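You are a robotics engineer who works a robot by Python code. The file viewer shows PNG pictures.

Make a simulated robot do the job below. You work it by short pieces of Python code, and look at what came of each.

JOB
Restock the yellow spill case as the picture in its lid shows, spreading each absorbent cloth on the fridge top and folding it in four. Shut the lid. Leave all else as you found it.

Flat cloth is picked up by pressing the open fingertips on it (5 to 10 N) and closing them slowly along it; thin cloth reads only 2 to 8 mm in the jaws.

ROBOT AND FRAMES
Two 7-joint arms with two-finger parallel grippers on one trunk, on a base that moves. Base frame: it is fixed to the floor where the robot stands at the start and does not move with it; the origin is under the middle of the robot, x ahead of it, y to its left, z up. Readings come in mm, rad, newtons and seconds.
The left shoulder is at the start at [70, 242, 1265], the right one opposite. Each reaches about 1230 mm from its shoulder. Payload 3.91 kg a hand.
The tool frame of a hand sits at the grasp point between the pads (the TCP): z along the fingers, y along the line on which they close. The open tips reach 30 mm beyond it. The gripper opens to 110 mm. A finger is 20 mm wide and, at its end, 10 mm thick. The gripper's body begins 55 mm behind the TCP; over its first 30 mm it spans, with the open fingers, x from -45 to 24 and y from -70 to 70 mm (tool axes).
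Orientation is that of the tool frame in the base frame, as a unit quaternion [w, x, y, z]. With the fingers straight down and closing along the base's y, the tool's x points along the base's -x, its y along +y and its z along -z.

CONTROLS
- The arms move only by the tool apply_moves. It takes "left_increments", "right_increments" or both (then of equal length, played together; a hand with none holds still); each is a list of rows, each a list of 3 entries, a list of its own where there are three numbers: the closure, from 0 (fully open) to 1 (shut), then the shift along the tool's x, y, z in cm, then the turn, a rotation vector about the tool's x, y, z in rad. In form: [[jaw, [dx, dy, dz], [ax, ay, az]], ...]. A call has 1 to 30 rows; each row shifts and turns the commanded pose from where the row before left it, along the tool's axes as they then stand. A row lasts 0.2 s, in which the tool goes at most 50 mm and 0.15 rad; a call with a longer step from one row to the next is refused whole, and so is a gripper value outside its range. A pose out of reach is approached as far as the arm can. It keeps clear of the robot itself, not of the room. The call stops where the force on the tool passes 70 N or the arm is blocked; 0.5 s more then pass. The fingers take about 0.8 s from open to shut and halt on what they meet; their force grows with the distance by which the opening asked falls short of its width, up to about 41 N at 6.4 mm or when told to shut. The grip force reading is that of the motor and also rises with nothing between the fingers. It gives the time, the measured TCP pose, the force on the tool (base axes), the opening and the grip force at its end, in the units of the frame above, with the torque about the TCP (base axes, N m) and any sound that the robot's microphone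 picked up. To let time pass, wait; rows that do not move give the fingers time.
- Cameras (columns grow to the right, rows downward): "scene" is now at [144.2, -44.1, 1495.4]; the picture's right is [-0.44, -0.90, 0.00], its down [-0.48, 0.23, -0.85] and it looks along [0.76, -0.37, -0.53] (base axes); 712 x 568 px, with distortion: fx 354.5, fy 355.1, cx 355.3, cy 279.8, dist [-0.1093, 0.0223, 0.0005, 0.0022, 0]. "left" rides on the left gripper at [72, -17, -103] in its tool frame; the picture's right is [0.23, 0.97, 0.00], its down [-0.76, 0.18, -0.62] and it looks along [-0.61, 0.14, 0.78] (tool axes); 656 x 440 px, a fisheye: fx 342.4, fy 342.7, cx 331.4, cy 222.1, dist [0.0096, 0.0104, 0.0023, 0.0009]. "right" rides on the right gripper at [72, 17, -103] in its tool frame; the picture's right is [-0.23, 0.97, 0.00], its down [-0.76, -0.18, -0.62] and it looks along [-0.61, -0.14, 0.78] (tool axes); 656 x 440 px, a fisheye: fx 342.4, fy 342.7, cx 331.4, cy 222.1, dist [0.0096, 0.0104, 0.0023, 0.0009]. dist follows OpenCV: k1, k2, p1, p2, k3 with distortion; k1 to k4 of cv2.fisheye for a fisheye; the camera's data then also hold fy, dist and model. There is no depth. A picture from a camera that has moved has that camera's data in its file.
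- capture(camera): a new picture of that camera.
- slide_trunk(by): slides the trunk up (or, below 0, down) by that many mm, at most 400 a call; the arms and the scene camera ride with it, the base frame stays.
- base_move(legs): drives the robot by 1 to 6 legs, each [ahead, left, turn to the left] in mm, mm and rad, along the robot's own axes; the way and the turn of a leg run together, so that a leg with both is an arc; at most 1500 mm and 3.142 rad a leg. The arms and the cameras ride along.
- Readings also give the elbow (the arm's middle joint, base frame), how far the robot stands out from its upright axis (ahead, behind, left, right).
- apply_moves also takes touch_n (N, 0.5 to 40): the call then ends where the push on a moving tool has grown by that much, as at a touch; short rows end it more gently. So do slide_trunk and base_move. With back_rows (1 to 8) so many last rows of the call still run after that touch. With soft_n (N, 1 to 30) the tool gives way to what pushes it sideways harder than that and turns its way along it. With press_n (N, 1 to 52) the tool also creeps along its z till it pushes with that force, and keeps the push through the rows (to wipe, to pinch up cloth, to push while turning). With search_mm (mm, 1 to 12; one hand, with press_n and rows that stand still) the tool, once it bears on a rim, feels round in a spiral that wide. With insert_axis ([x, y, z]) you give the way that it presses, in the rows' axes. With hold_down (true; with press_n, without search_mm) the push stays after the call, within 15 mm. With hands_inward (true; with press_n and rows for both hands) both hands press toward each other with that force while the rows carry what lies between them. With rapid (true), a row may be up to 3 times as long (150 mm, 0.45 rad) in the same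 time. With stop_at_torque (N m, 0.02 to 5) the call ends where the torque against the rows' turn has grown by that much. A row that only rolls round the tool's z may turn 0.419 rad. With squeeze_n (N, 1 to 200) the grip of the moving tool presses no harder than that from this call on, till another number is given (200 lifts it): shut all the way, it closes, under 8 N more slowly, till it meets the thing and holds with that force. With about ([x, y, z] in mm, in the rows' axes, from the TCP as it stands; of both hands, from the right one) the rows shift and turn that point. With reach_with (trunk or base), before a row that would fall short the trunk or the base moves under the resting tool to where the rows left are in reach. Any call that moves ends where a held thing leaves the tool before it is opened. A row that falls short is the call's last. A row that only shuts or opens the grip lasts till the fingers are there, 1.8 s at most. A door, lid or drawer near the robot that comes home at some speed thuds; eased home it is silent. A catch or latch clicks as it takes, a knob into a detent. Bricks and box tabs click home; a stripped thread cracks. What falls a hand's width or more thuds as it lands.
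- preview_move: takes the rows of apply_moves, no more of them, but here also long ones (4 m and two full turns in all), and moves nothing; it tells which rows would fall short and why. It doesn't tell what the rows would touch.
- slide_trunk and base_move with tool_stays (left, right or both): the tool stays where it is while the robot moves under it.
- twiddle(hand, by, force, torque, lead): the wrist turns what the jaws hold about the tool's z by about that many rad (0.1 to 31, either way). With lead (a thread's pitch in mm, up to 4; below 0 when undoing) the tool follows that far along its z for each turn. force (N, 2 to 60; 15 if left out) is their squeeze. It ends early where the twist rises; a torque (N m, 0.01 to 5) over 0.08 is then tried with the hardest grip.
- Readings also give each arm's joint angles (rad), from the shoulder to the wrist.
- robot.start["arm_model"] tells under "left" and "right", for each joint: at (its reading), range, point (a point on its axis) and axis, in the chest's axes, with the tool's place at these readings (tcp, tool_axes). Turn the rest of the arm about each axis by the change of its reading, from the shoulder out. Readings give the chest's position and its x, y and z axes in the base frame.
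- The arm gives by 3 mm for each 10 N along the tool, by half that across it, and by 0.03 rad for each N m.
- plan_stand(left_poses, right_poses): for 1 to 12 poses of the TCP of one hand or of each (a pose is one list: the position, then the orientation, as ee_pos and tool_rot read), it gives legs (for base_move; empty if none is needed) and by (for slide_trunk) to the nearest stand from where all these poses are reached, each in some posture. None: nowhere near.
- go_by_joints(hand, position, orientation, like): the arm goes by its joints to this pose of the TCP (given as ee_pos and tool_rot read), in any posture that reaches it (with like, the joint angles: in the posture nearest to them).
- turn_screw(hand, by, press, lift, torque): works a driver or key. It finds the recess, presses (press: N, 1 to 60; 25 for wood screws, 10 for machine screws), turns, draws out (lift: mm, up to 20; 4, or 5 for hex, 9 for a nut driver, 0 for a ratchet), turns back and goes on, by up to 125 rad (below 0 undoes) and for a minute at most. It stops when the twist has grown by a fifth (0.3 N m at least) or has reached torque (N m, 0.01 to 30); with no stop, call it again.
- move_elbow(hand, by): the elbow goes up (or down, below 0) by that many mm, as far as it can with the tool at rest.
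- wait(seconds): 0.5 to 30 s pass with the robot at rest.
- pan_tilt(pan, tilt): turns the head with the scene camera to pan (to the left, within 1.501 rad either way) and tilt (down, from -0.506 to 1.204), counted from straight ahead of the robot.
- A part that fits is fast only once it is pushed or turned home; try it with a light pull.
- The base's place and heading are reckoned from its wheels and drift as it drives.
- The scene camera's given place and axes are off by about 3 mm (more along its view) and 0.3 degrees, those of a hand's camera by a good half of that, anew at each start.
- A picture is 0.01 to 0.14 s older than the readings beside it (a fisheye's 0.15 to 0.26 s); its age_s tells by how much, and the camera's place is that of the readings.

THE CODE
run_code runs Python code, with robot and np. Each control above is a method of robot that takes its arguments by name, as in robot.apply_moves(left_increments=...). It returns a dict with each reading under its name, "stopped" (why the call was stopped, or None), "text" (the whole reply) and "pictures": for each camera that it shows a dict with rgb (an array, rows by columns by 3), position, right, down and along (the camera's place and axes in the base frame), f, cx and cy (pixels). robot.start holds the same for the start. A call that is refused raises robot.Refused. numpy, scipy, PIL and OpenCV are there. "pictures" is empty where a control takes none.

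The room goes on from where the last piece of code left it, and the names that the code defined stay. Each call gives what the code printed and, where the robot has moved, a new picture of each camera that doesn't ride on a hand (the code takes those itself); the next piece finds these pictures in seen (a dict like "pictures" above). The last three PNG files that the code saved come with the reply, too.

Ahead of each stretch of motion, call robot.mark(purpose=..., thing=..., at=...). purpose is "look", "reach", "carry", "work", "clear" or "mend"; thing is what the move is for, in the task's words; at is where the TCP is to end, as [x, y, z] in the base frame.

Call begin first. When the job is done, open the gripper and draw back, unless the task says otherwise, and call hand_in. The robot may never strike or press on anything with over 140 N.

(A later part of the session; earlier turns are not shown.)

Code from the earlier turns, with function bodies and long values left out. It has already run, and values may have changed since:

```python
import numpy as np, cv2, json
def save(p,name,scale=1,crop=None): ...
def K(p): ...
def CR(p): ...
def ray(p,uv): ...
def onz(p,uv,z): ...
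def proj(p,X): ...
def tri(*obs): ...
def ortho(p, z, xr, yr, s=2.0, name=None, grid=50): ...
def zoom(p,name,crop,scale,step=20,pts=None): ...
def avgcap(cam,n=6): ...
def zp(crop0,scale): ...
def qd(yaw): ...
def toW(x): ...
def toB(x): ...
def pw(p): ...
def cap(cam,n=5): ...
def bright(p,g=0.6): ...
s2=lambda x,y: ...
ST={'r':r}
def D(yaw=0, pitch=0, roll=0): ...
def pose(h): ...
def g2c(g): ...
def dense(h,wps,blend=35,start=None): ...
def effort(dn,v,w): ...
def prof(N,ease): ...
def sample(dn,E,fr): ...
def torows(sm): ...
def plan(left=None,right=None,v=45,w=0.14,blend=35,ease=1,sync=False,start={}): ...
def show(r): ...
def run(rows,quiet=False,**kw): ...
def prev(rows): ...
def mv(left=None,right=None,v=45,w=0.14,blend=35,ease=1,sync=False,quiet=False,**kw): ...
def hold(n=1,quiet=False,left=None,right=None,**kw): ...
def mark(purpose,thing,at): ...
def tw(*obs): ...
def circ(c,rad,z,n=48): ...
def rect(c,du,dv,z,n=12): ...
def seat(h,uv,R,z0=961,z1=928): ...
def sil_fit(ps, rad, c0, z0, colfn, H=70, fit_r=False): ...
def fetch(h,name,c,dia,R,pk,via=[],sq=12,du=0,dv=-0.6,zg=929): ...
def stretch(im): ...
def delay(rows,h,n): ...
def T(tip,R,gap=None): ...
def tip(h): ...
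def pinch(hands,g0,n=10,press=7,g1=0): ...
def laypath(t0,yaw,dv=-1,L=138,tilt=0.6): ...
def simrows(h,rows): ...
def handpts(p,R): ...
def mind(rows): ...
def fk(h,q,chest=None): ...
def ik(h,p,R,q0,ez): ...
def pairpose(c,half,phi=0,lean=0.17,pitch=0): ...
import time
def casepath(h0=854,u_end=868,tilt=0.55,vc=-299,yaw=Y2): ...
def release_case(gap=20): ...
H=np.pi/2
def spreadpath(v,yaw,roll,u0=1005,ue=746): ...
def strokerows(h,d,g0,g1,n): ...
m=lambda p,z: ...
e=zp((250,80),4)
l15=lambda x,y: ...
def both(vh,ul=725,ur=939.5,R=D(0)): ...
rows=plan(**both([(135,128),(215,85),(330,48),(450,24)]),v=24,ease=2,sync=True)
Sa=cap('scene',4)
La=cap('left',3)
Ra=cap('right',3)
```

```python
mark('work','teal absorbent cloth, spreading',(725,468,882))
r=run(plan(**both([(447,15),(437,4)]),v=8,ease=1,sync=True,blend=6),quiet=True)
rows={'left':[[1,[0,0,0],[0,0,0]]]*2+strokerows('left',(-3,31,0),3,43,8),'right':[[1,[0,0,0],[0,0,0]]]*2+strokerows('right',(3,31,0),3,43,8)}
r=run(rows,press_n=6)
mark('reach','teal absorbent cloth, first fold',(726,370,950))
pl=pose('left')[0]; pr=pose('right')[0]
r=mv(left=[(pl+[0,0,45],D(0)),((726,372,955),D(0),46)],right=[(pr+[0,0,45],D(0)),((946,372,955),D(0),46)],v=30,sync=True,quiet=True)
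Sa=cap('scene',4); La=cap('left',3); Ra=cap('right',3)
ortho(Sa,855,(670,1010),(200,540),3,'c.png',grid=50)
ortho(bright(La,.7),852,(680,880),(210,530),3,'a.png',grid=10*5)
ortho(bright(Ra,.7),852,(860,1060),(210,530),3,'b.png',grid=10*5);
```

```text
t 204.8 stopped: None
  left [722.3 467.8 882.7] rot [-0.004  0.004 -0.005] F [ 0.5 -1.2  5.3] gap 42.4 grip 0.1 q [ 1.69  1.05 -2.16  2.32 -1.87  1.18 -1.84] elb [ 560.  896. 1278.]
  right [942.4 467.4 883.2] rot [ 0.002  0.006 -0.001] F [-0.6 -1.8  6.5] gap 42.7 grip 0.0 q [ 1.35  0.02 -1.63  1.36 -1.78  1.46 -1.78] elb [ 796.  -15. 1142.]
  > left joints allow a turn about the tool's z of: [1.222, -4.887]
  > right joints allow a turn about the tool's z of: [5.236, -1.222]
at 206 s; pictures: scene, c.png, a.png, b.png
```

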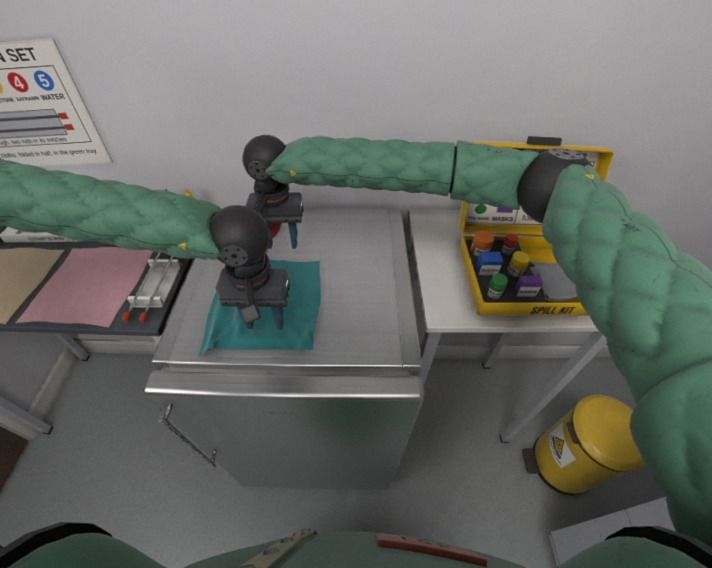

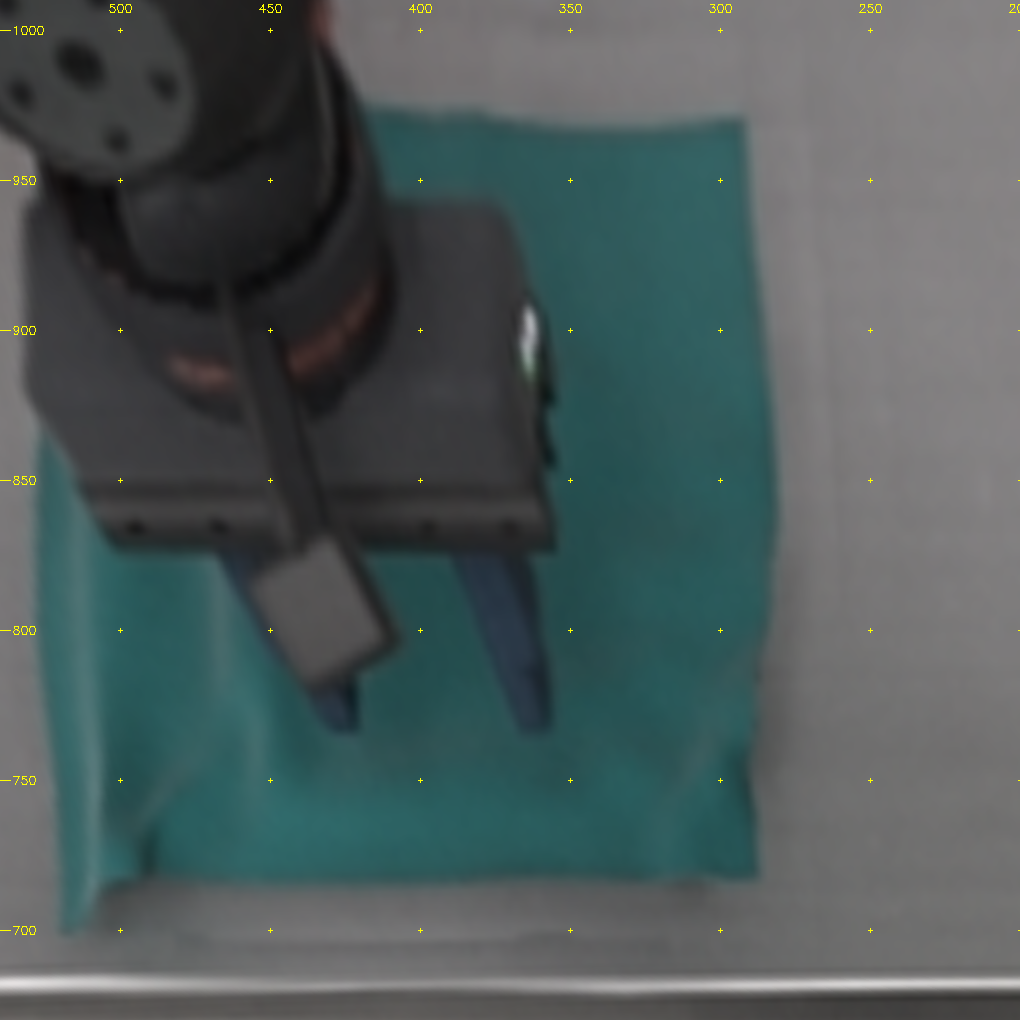

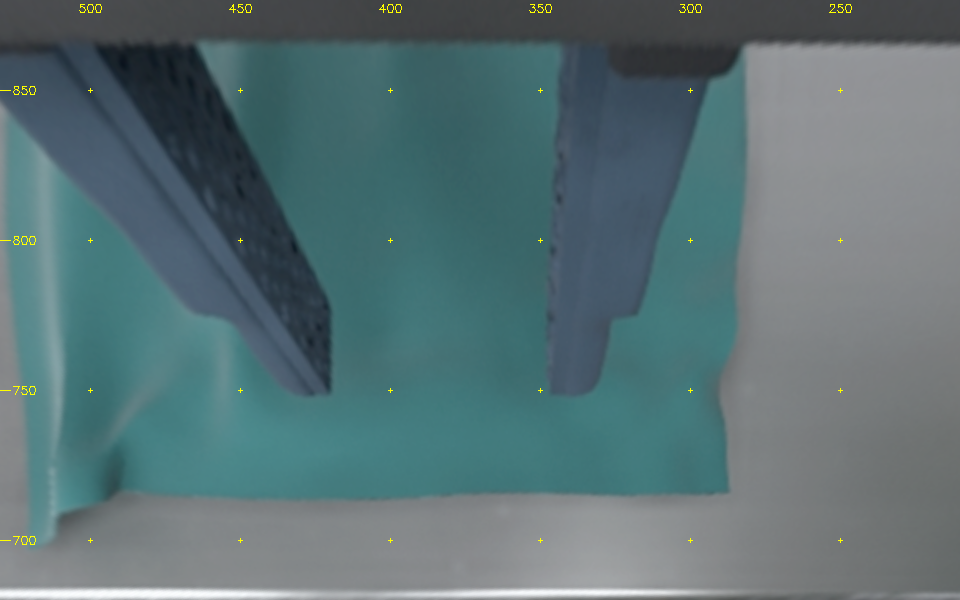

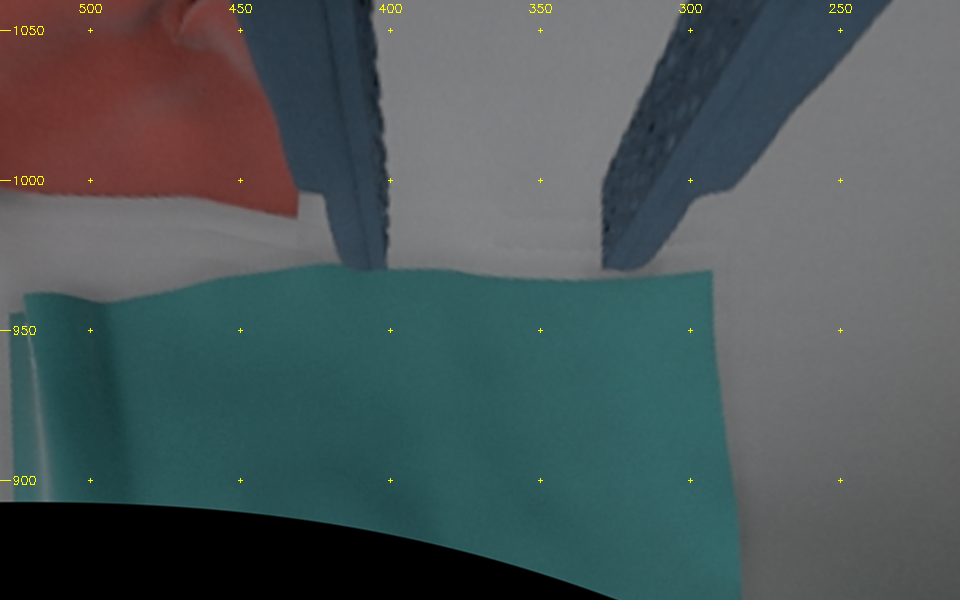

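```python
La=cap('left',8); Ra=cap('right',8); Sa=cap('scene',8)
print(proj(La,(710,520,852)),proj(Ra,(955,522,852)))
zoom(bright(La,.6),'a.png',(470,40,656,260),5); zoom(bright(Ra,.6),'b.png',(440,0,640,160),6); zoom(bright(Sa,.7),'c.png',(185,270,265,370),10)
```

```text
[532.67750742 147.6676652 ] [547.35107099  90.67244882]
at 206 s; pictures: a.png, b.png, c.png
```

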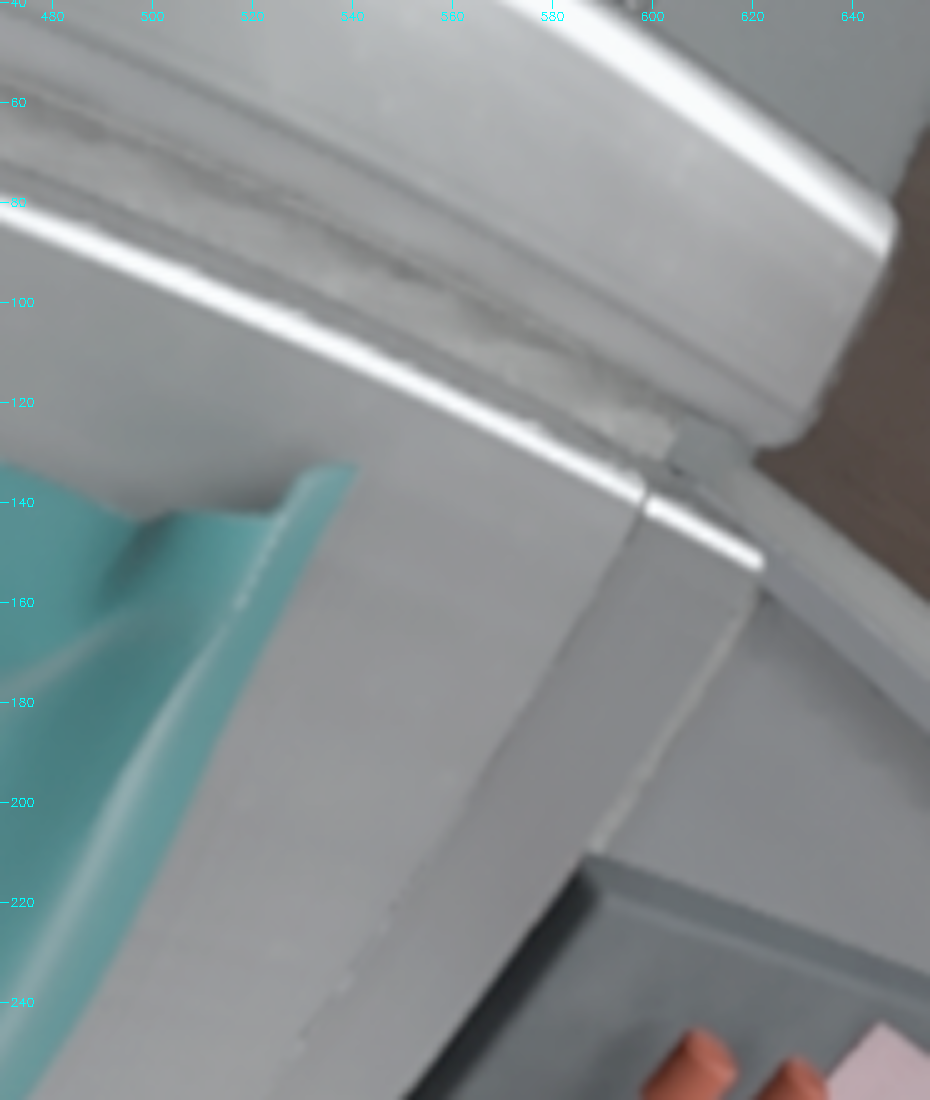

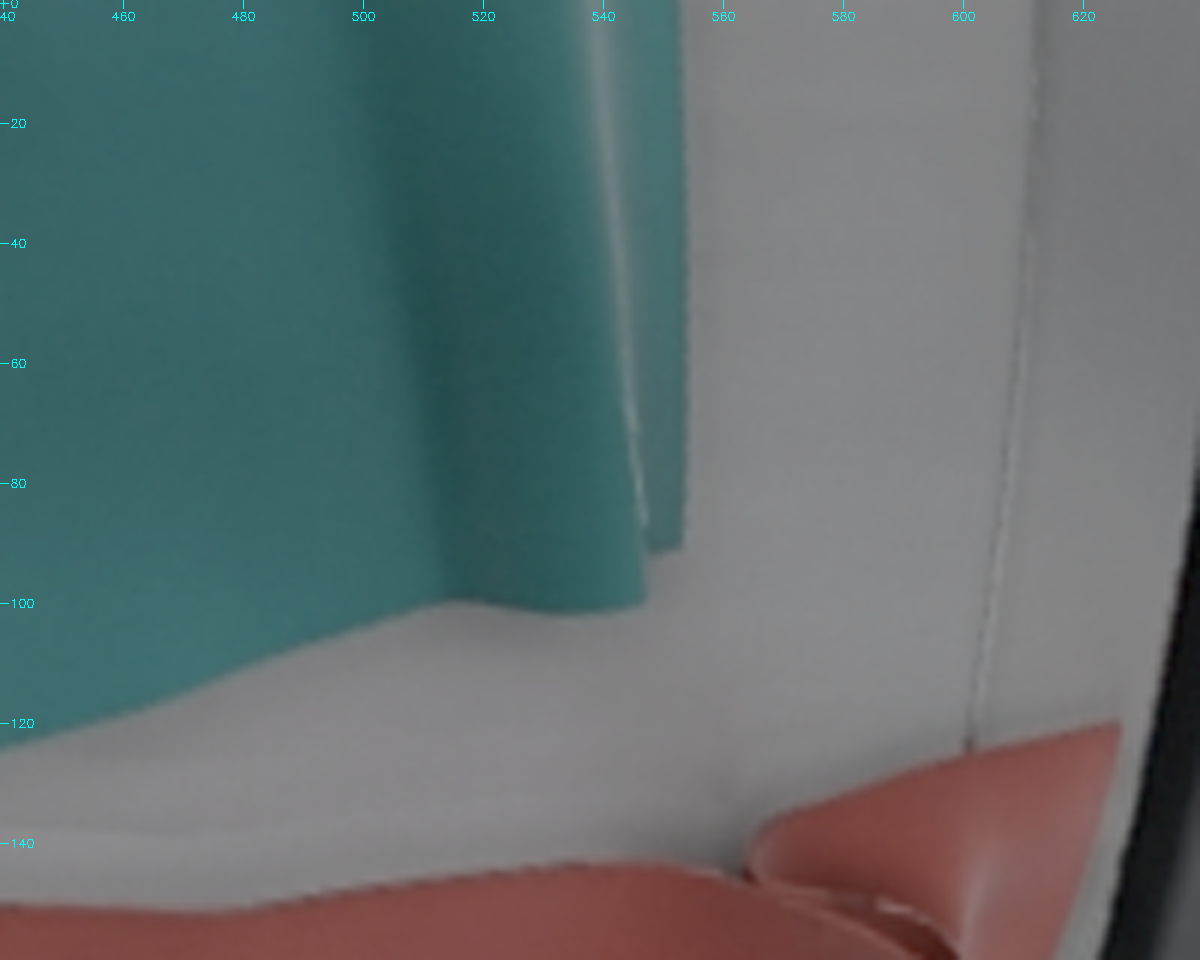

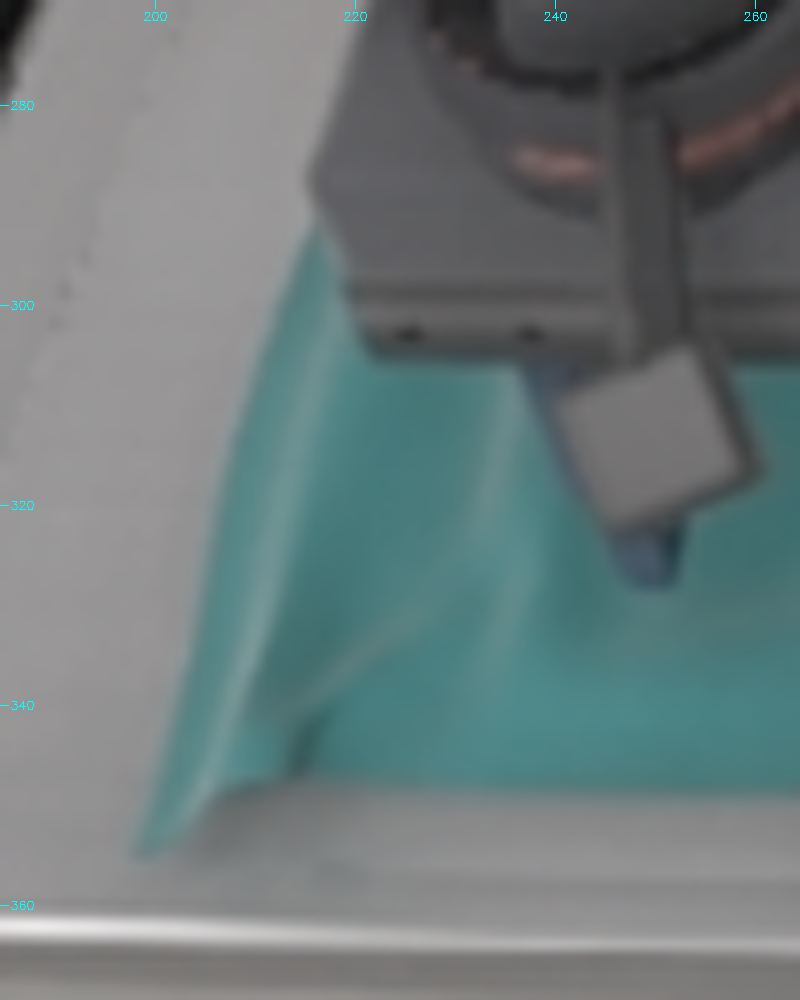

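```python
r=robot.wait(seconds=8); ST['r']=r
La2=cap('left',4); Ra2=cap('right',4)
A=np.hstack([ortho(bright(La,.7),852,(690,790),(460,550),5),ortho(bright(La2,.7),852,(690,790),(460,550),5)])
B=np.hstack([ortho(bright(Ra,.7),852,(890,990),(460,550),5),ortho(bright(Ra2,.7),852,(890,990),(460,550),5)])
save(np.vstack([B,A]),'a.png')
```

```text
at 214 s; pictures: scene, a.png
```

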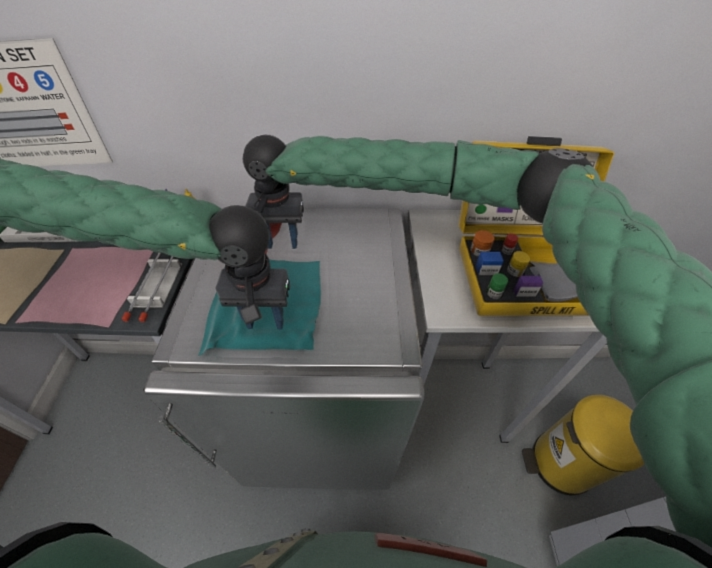

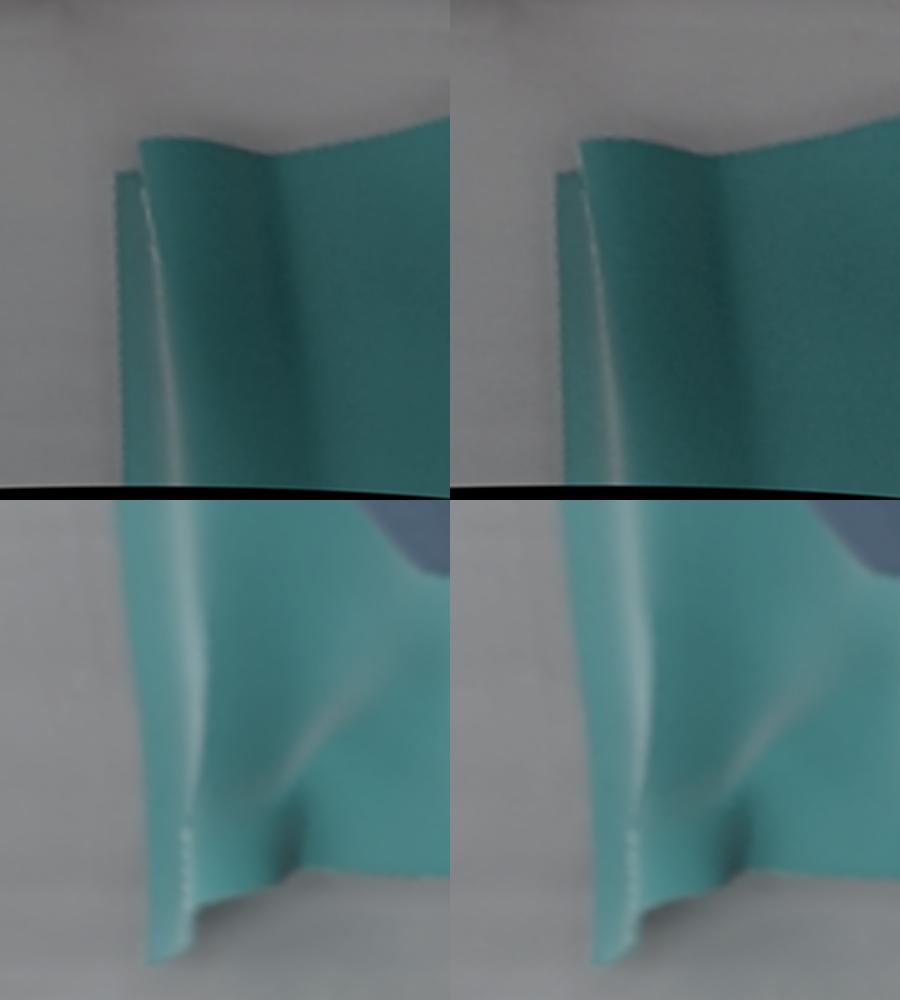

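```python
def fold1_pinch(pl,pr,yaw,name):
    mark('reach',name+', first fold',(pl[0],pl[1],882))
    mv(left=[((pl[0],pl[1],912),D(yaw),46),((pl[0],pl[1],885),)],right=[((pr[0],pr[1],912),D(yaw),46),((pr[0],pr[1],885),)],v=26,blend=15,sync=True,quiet=True)
    mark('work',name+', first fold',(pl[0],pl[1],882))
    hold(3,left=46,right=46,press_n=7,quiet=True)
    return pinch(['left','right'],46,n=9)
r=fold1_pinch((730,410.5),(953,417),0.028,'teal absorbent cloth')
La=cap('left',3); Ra=cap('right',3)
ortho(bright(La,.7),852,(680,820),(270,550),4,'a.png',grid=10*5)
ortho(bright(Ra,.7),852,(880,1020),(270,550),4,'b.png',grid=10*5);
```

```text
t 225.3 stopped: None
  left [730.7 410.4 881.6] rot [-0.004 -0.     0.027] F [-0.6  0.4  7.6] gap 2.2 grip 41.2 q [ 1.66  0.93 -2.12  2.3  -1.88  1.18 -1.7 ] elb [ 615.  855. 1275.]
  right [953.4 417.1 881.8] rot [0.002 0.    0.031] F [ 1.6 -1.1  6.6] gap 7.4 grip 16.1 q [ 1.35  0.1  -1.64  1.42 -1.78  1.44 -1.83] elb [ 797.  -61. 1146.]
  > left joints allow a turn about the tool's z of: [1.396, -4.712]
  > right joints allow a turn about the tool's z of: [5.236, -1.047]
at 225 s; pictures: scene, a.png, b.png
```

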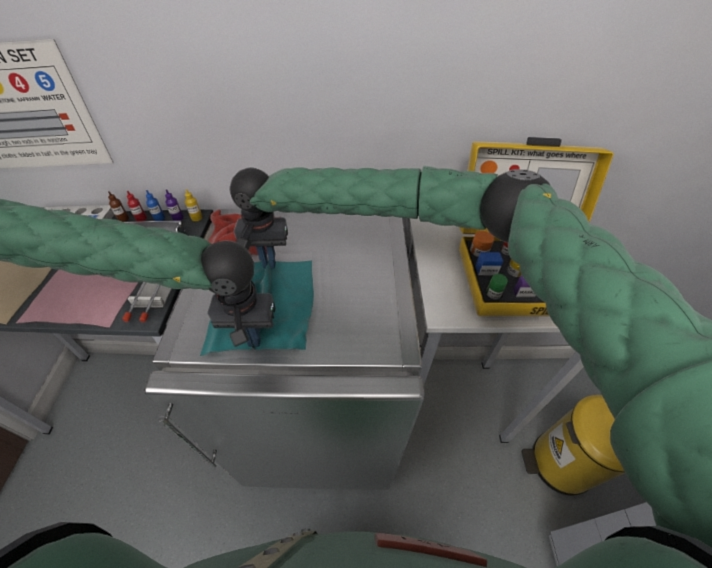

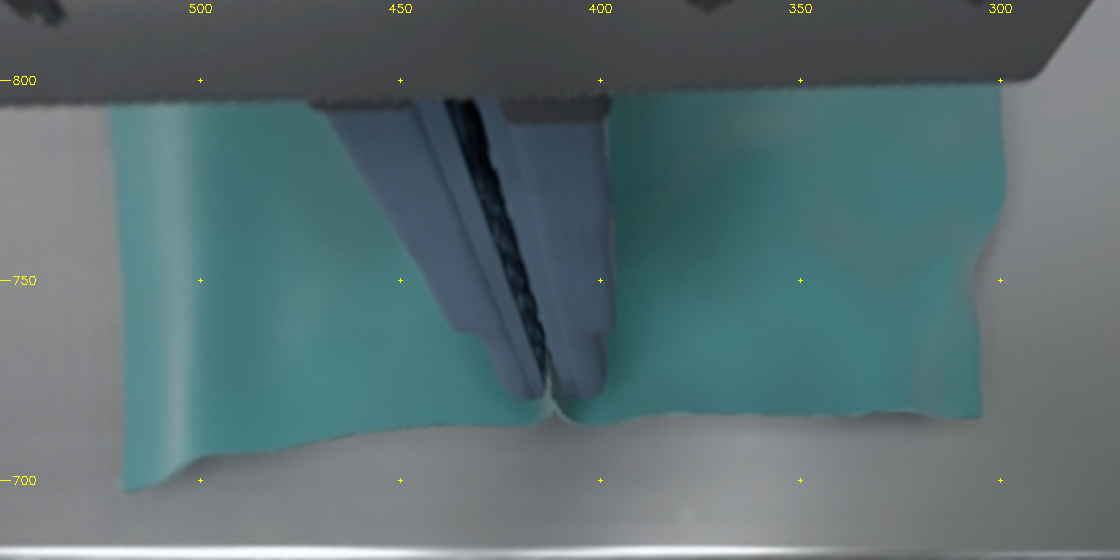

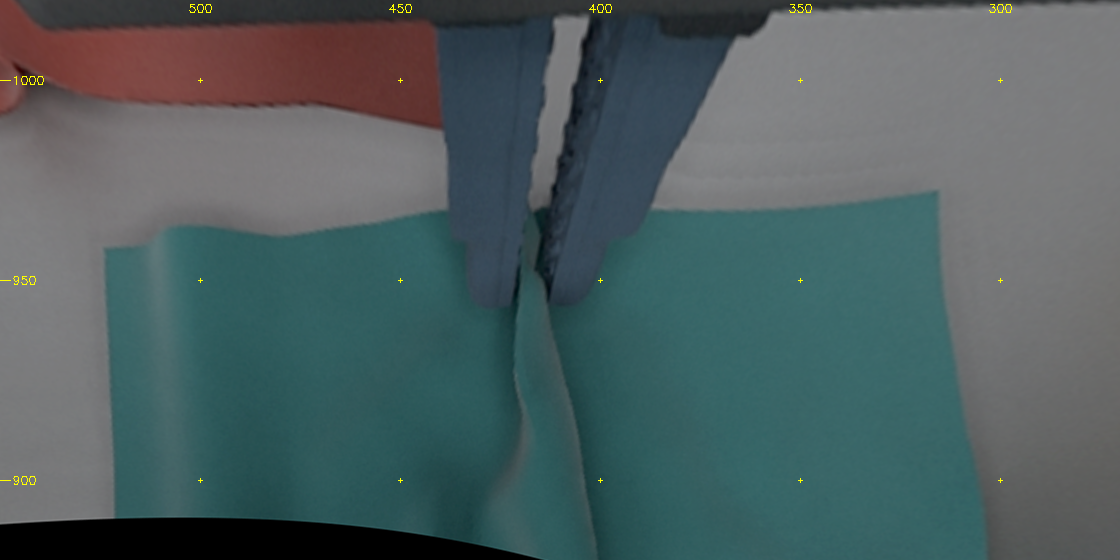

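```python
def fold1(yaw,name):
    pl,pr=pose('left')[0],pose('right')[0]
    mark('work',name+', first fold',(pl[0],pl[1]-155,886))
    mv(left=[((pl[0],pl[1],1008),D(yaw),0)],right=[((pr[0],pr[1],1008),D(yaw),0)],v=22,ease=2,sync=True,quiet=True)
    r=ST['r']; print('gaps',r['left_finger_gap'],r['right_finger_gap'])
    if not all(1.5<r[h+'_finger_gap']<8 for h in('left','right')): return None
    time.sleep(0.8)
    tl,tr=tip('left'),tip('right')
    return run(plan(left=laypath(tl,yaw),right=laypath(tr,yaw),v=18,w=0.1,ease=2,sync=True))
r=fold1(0.028,'teal absorbent cloth')
La=cap('left',3); Ra=cap('right',3); Sa=cap('scene',3)
save(bright(La,.8),'a.png',1.5); save(bright(Ra,.7),'b.png',1.5); zoom(Sa,'c.png',(200,190,450,390),4)
```

```text
gaps 2.2 7.1
t 232.2 stopped: None
  left [734.5 254.9 885.3] rot [0.595 0.01  0.031] F [-0.1  0.2  0.9] gap 2.2 grip 41.1 q [ 1.67  0.31 -2.13  2.09 -1.63  1.65 -1.34] elb [ 790.  580. 1297.]
  right [958.2 263.2 885.2] rot [0.606 0.004 0.031] F [ 0.5 -0.7  0.1] gap 2.5 grip 41.2 q [ 1.14  0.53 -1.4   1.7  -1.66  1.02 -2.11] elb [ 713. -285. 1068.]
  > left joints allow a turn about the tool's z of: [1.571, -4.363]
  > right joints allow a turn about the tool's z of: [5.585, -0.873]
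at 232 s; pictures: scene, a.png, b.png, c.png
```

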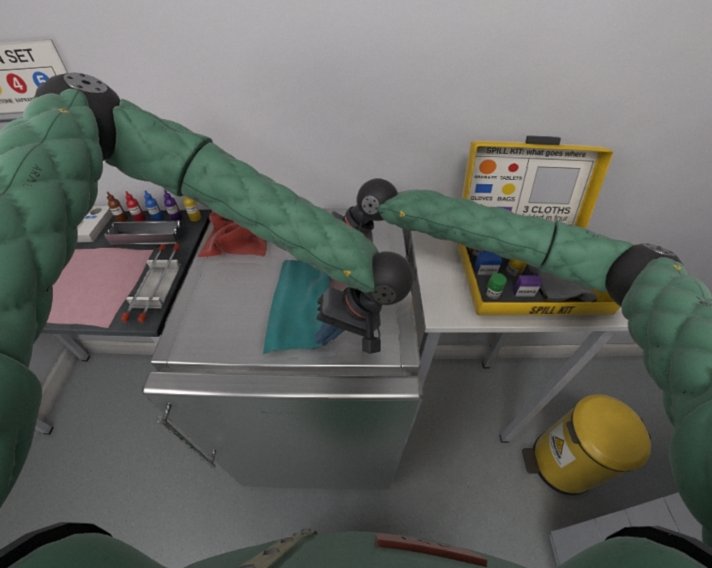

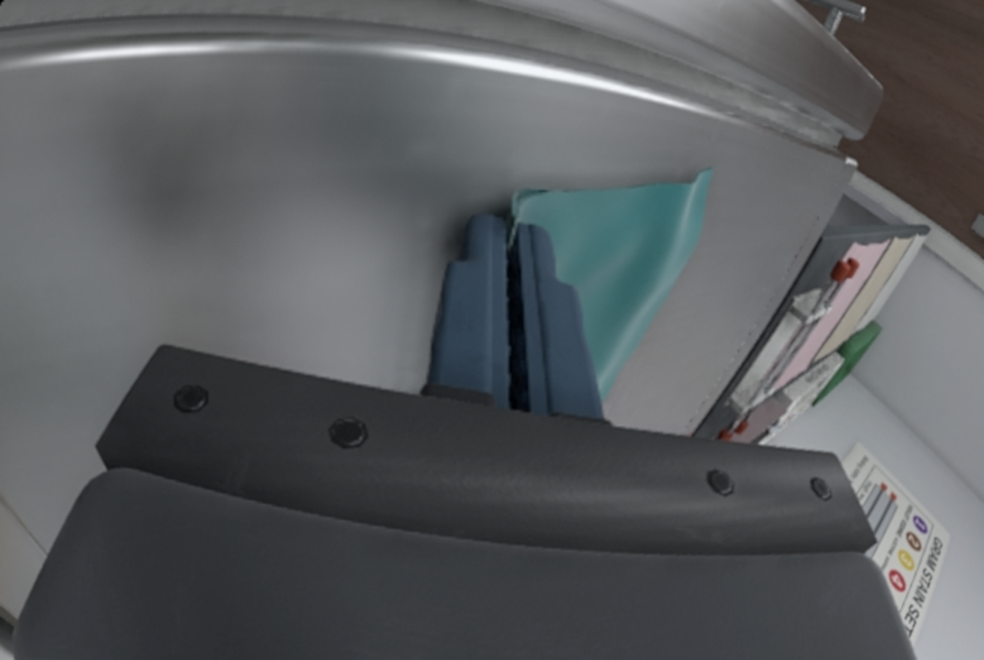

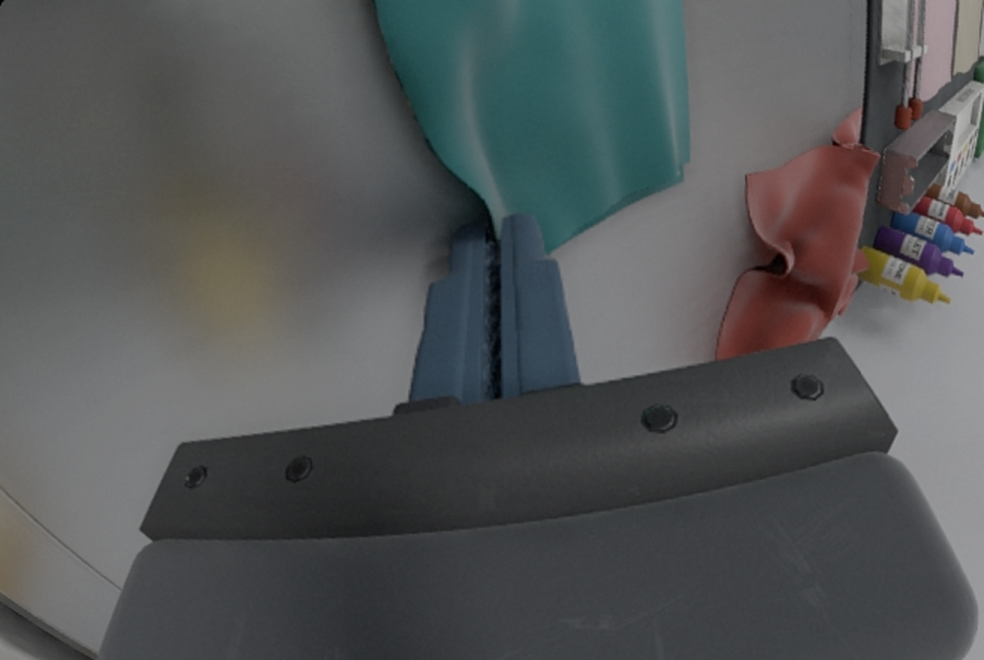

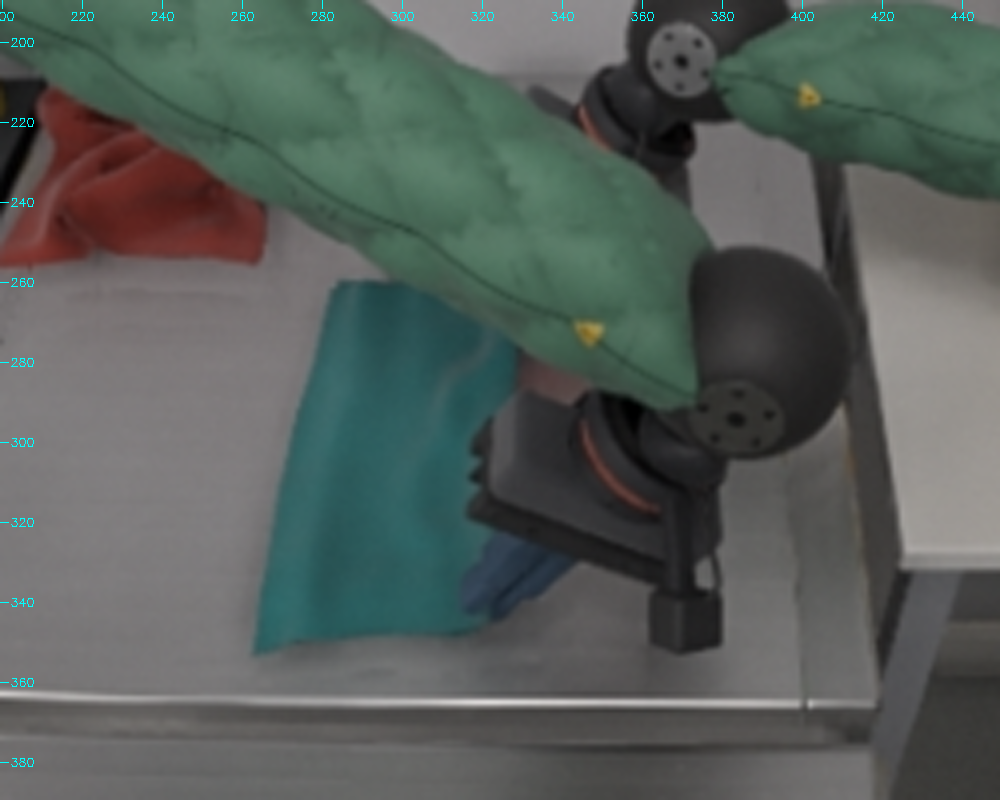

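```python
def after_fold1(left_wps,c,name):
    mark('clear',name,(730,235,920))
    hold(3,left=16,right=16,quiet=True)
    pl,Rl=pose('left'); pr,Rr=pose('right')
    bl=pl-Rl.apply([0,0,28])+[0,-8,0]; br=pr-Rr.apply([0,0,28])+[0,-8,0]
    mark('reach',name+', second fold',(c[0],c[1],965))
    rl=plan(left=[(bl,Rl,16),(bl+[0,0,70],D(0,0,0.4),20)]+left_wps,v=42,blend=35)
    rr=plan(right=[(br,Rr,16),(br+[0,0,70],D(-0.1,0,0.4),20),((c[0]+65,c[1]-70,990),D(-1.0),50),((c[0],c[1]+8,965),D(-H),66)],v=36,w=0.13,blend=25)
    rows=delay({**rl,**rr},'right',0); m=mind(rows); print(m); prev(rows)
    if min(m)>45: return run(rows)
r=after_fold1([((745,470,1020),D(0.1),30),((850,590,1020),D(0.8),34),((1013,592,960),D(H),34)],(845,320),'teal absorbent cloth')
La=cap('left',4); Ra=cap('right',4); Sa=cap('scene',4)
ortho(bright(Ra,.8),853,(670,1010),(210,420),3.5,'a.png')
ortho(Sa,857,(670,1010),(210,420),3.5,'b.png');
```

```text
[84, 85, 83, 79, 65, 64, 79, 104, 120, 130, 133, 125, 126, 126, 107, 92, 103, 124, 150, 161]
20 rows: every row is in reach
t 238.3 stopped: None
  left [1014.6  590.   960.9] rot [-0.002 -0.002  1.567] F [0.1 0.5 0.5] gap 33.2 grip 0.0 q [ 1.74  0.94 -2.    1.66 -1.51  1.26 -0.89] elb [ 607.  860. 1305.]
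  right [845.2 327.7 963.7] rot [-0.007 -0.003 -1.567] F [ 0.4 -0.5  0. ] gap 64.5 grip 0.1 q [ 1.34  0.31 -1.51  1.86 -1.79  1.62 -0.04] elb [ 781. -173. 1145.]
  > left joints allow a turn about the tool's z of: [2.094, -3.84]
  > right joints allow a turn about the tool's z of: [3.142, -2.967]
at 238 s; pictures: scene, a.png, b.png
```

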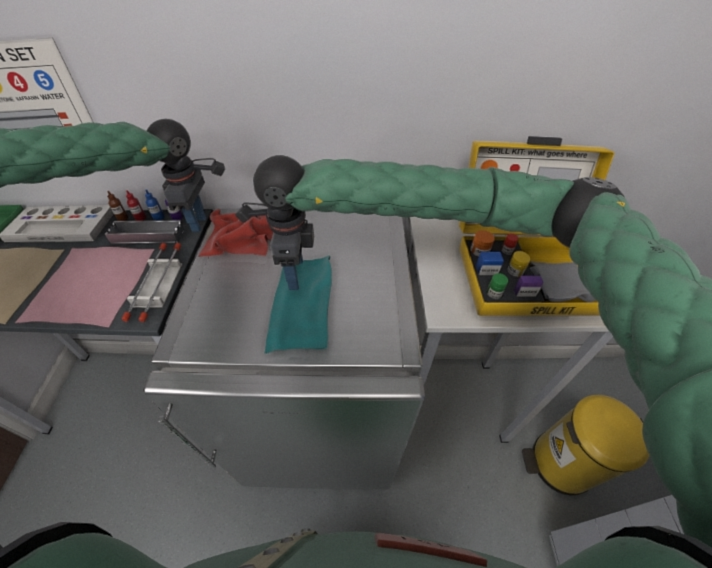

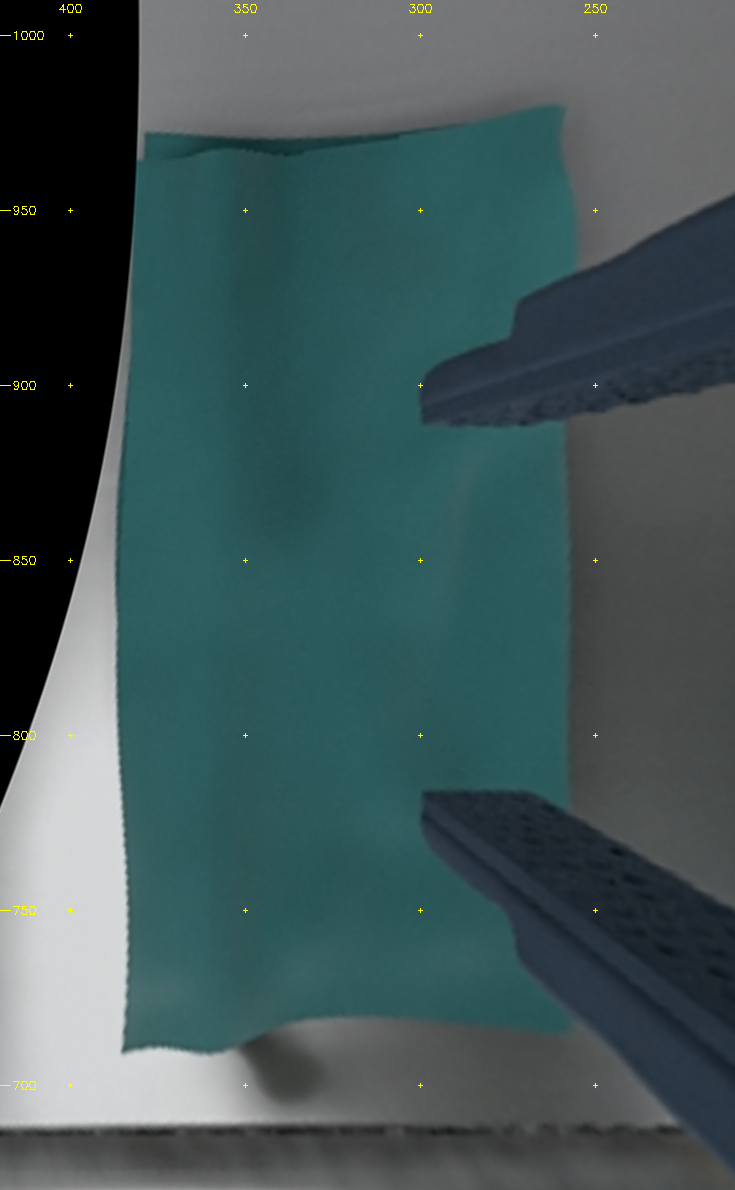

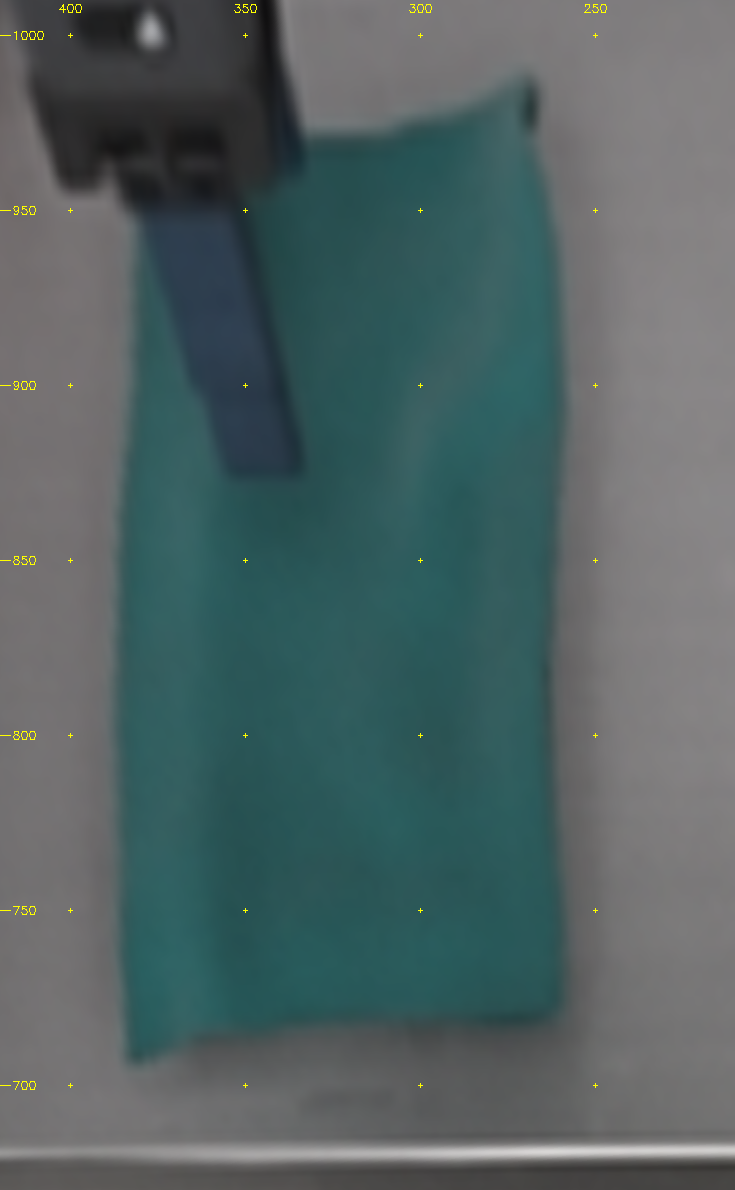

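```python
def fold2(c,yaw,name,gap=68):
    mark('reach',name+', second fold',(c[0],c[1],883))
    mv(right=[((c[0],c[1],915),D(-H+yaw),gap),((c[0],c[1],886),)],v=28,quiet=True)
    mark('work',name+', second fold',(c[0],c[1],1012))
    hold(3,right=gap,press_n=7,quiet=True)
    r=pinch(['right'],gap,n=12)
    Rp=cap('right',2)
    if 2<r['right_finger_gap']<12:
        mv(right=[((c[0],c[1],1012),D(-H+yaw),0)],v=22,ease=2); time.sleep(1)
    return Rp
Rp=fold2((843.5,317),0.03,'teal absorbent cloth')
Ra=cap('right',2); Sa=cap('scene',3)
save(bright(Rp,.7),'a.png',1.5); save(bright(Ra,.7),'b.png',1.5); zoom(Sa,'c.png',(210,200,410,360),5)
```

```text
t 245.7 stopped: None
  left [1014.6  590.2  960.8] rot [-0.002 -0.002  1.567] F [-0.1  0.4  0.5] gap 33.2 grip 0.0 q [ 1.74  0.94 -2.    1.66 -1.51  1.26 -0.89] elb [ 609.  859. 1305.]
  right [843.8 317.8 882.3] rot [ 0.     0.    -1.543] F [-1.  -0.9  7.4] gap 3.1 grip 40.7 q [ 1.26  0.33 -1.58  1.83 -1.89  1.54 -0.09] elb [ 768. -181. 1105.]
  > right joints allow a turn about the tool's z of: [3.316, -2.967]
t 247.7 stopped: None
  left [1014.9  590.2  960.6] rot [-0.002 -0.002  1.567] F [-0.1  0.4  0.6] gap 33.2 grip 0.1 q [ 1.74  0.94 -2.    1.66 -1.51  1.26 -0.89] elb [ 607.  860. 1305.]
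  right [ 843.6  316.5 1008.7] rot [-0.002 -0.002 -1.543] F [ 0.3 -0.4 -0.5] gap 3.1 grip 41.0 q [ 1.38  0.33 -1.48  1.89 -1.74  1.66 -0.05] elb [ 784. -184. 1169.]
  > right joints allow a turn about the tool's z of: [3.142, -2.793]
at 249 s; pictures: scene, a.png, b.png, c.png
```

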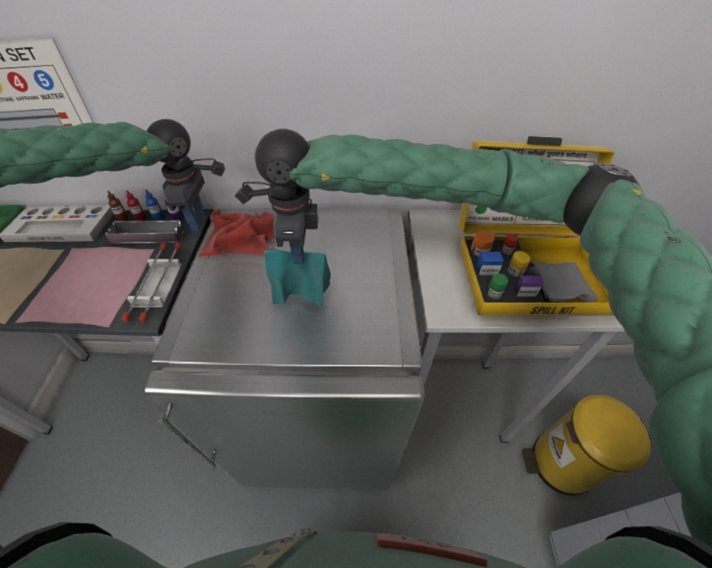

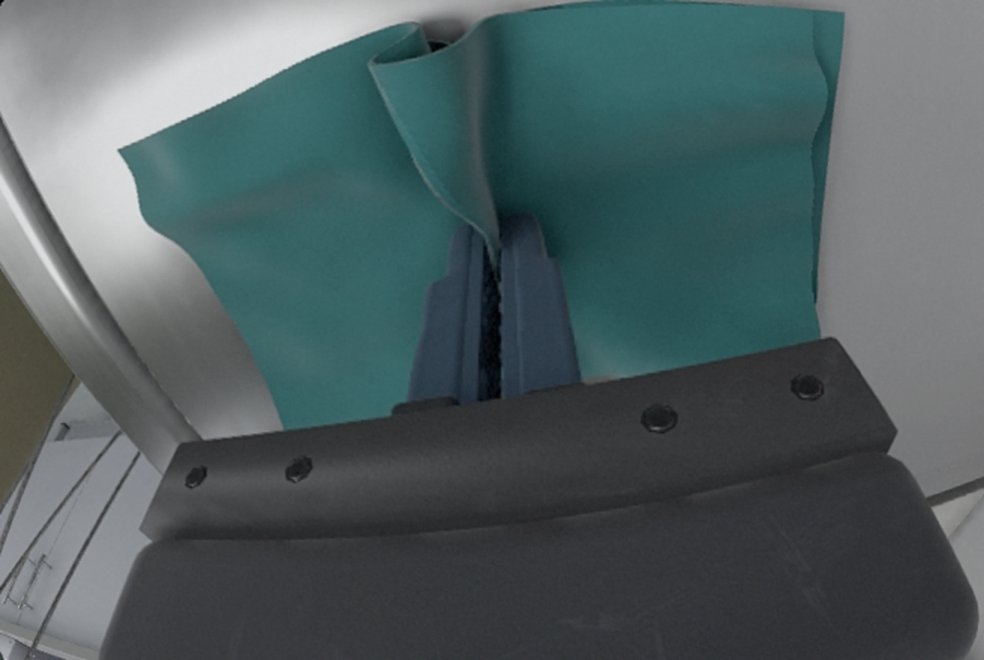

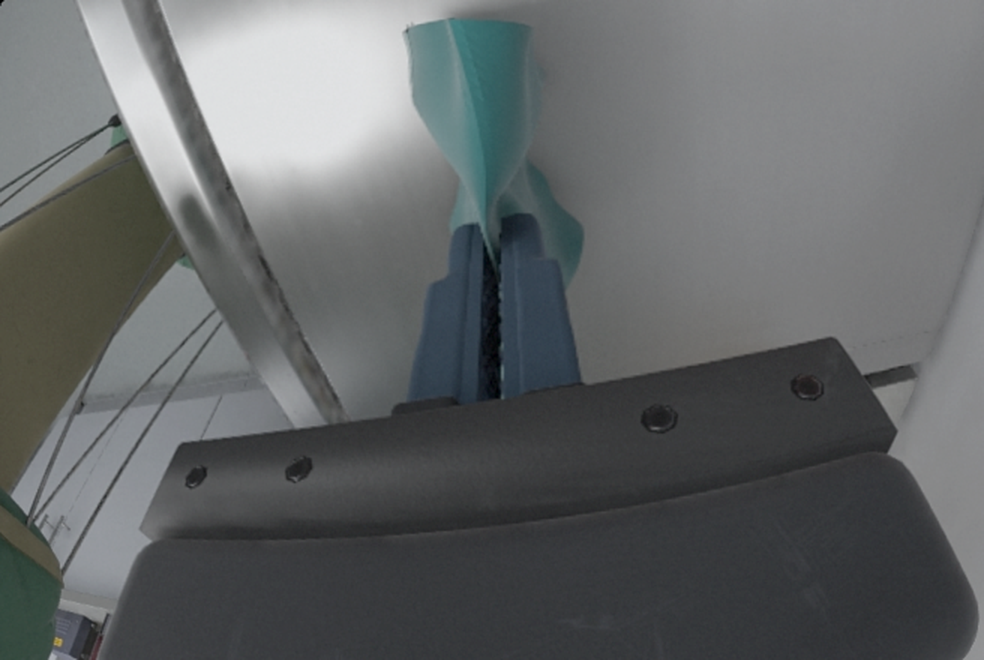

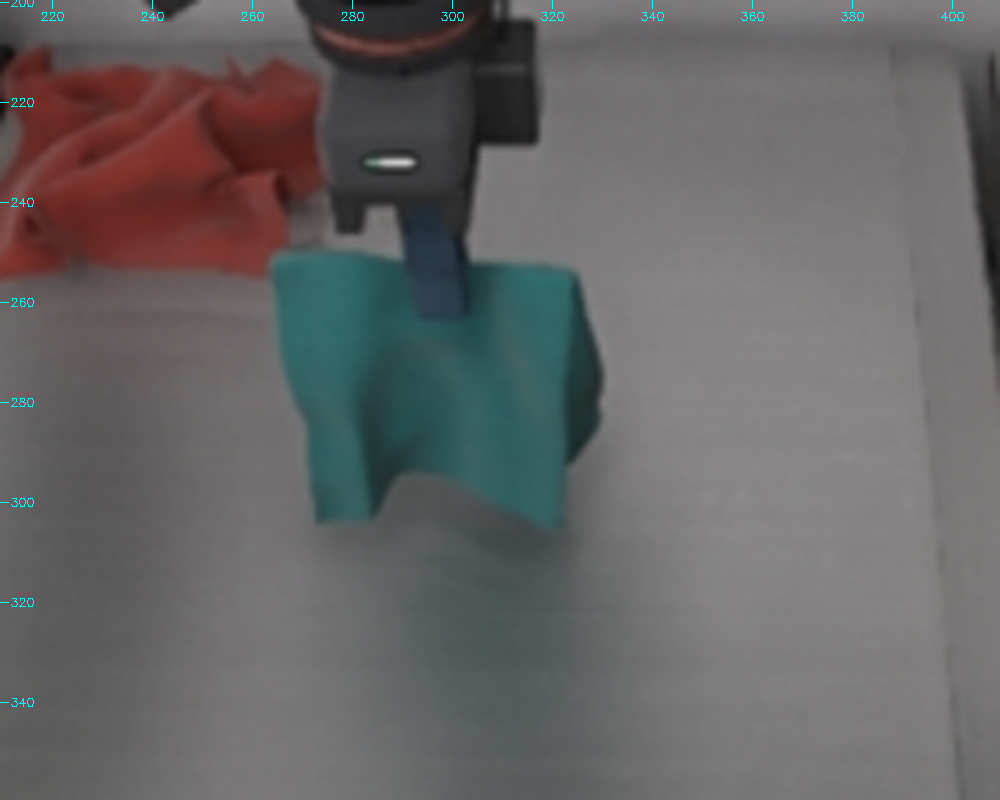

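```python
mark('carry','teal absorbent cloth',(978,-303,1072))
carry=[((850,280,1090),D(-H),0),((890,-20,1095),D(-H)),((935,-275,1092),D(-H,0.08)),T((984,-303,1043),D(-H,0.2))]
rows=plan(right=carry,v=40,w=0.14,blend=50,ease=3); prev(rows); r=run(rows); time.sleep(1)
Ra=cap('right',2); Sa=cap('scene',3)
save(bright(Ra,.7),'b.png',1.5); zoom(Sa,'c.png',(440,120,680,330),5)
```

```text
21 rows: every row is in reach
t 254.6 stopped: None
  left [1014.6  588.5  961.2] rot [-0.002 -0.005  1.567] F [-0.3  0.4  0.5] gap 33.2 grip 0.1 q [ 1.74  0.94 -2.    1.66 -1.5   1.26 -0.9 ] elb [ 607.  860. 1304.]
  right [ 979.8 -302.6 1069.7] rot [ 0.164 -0.15  -1.565] F [ 0.5 -0.6 -0.4] gap 3.1 grip 40.3 q [ 1.37  1.22 -1.32  1.78 -1.73  1.47 -1.01] elb [ 490. -538. 1227.]
  > right joints allow a turn about the tool's z of: [4.014, -1.92]
at 255 s; pictures: scene, b.png, c.png
```

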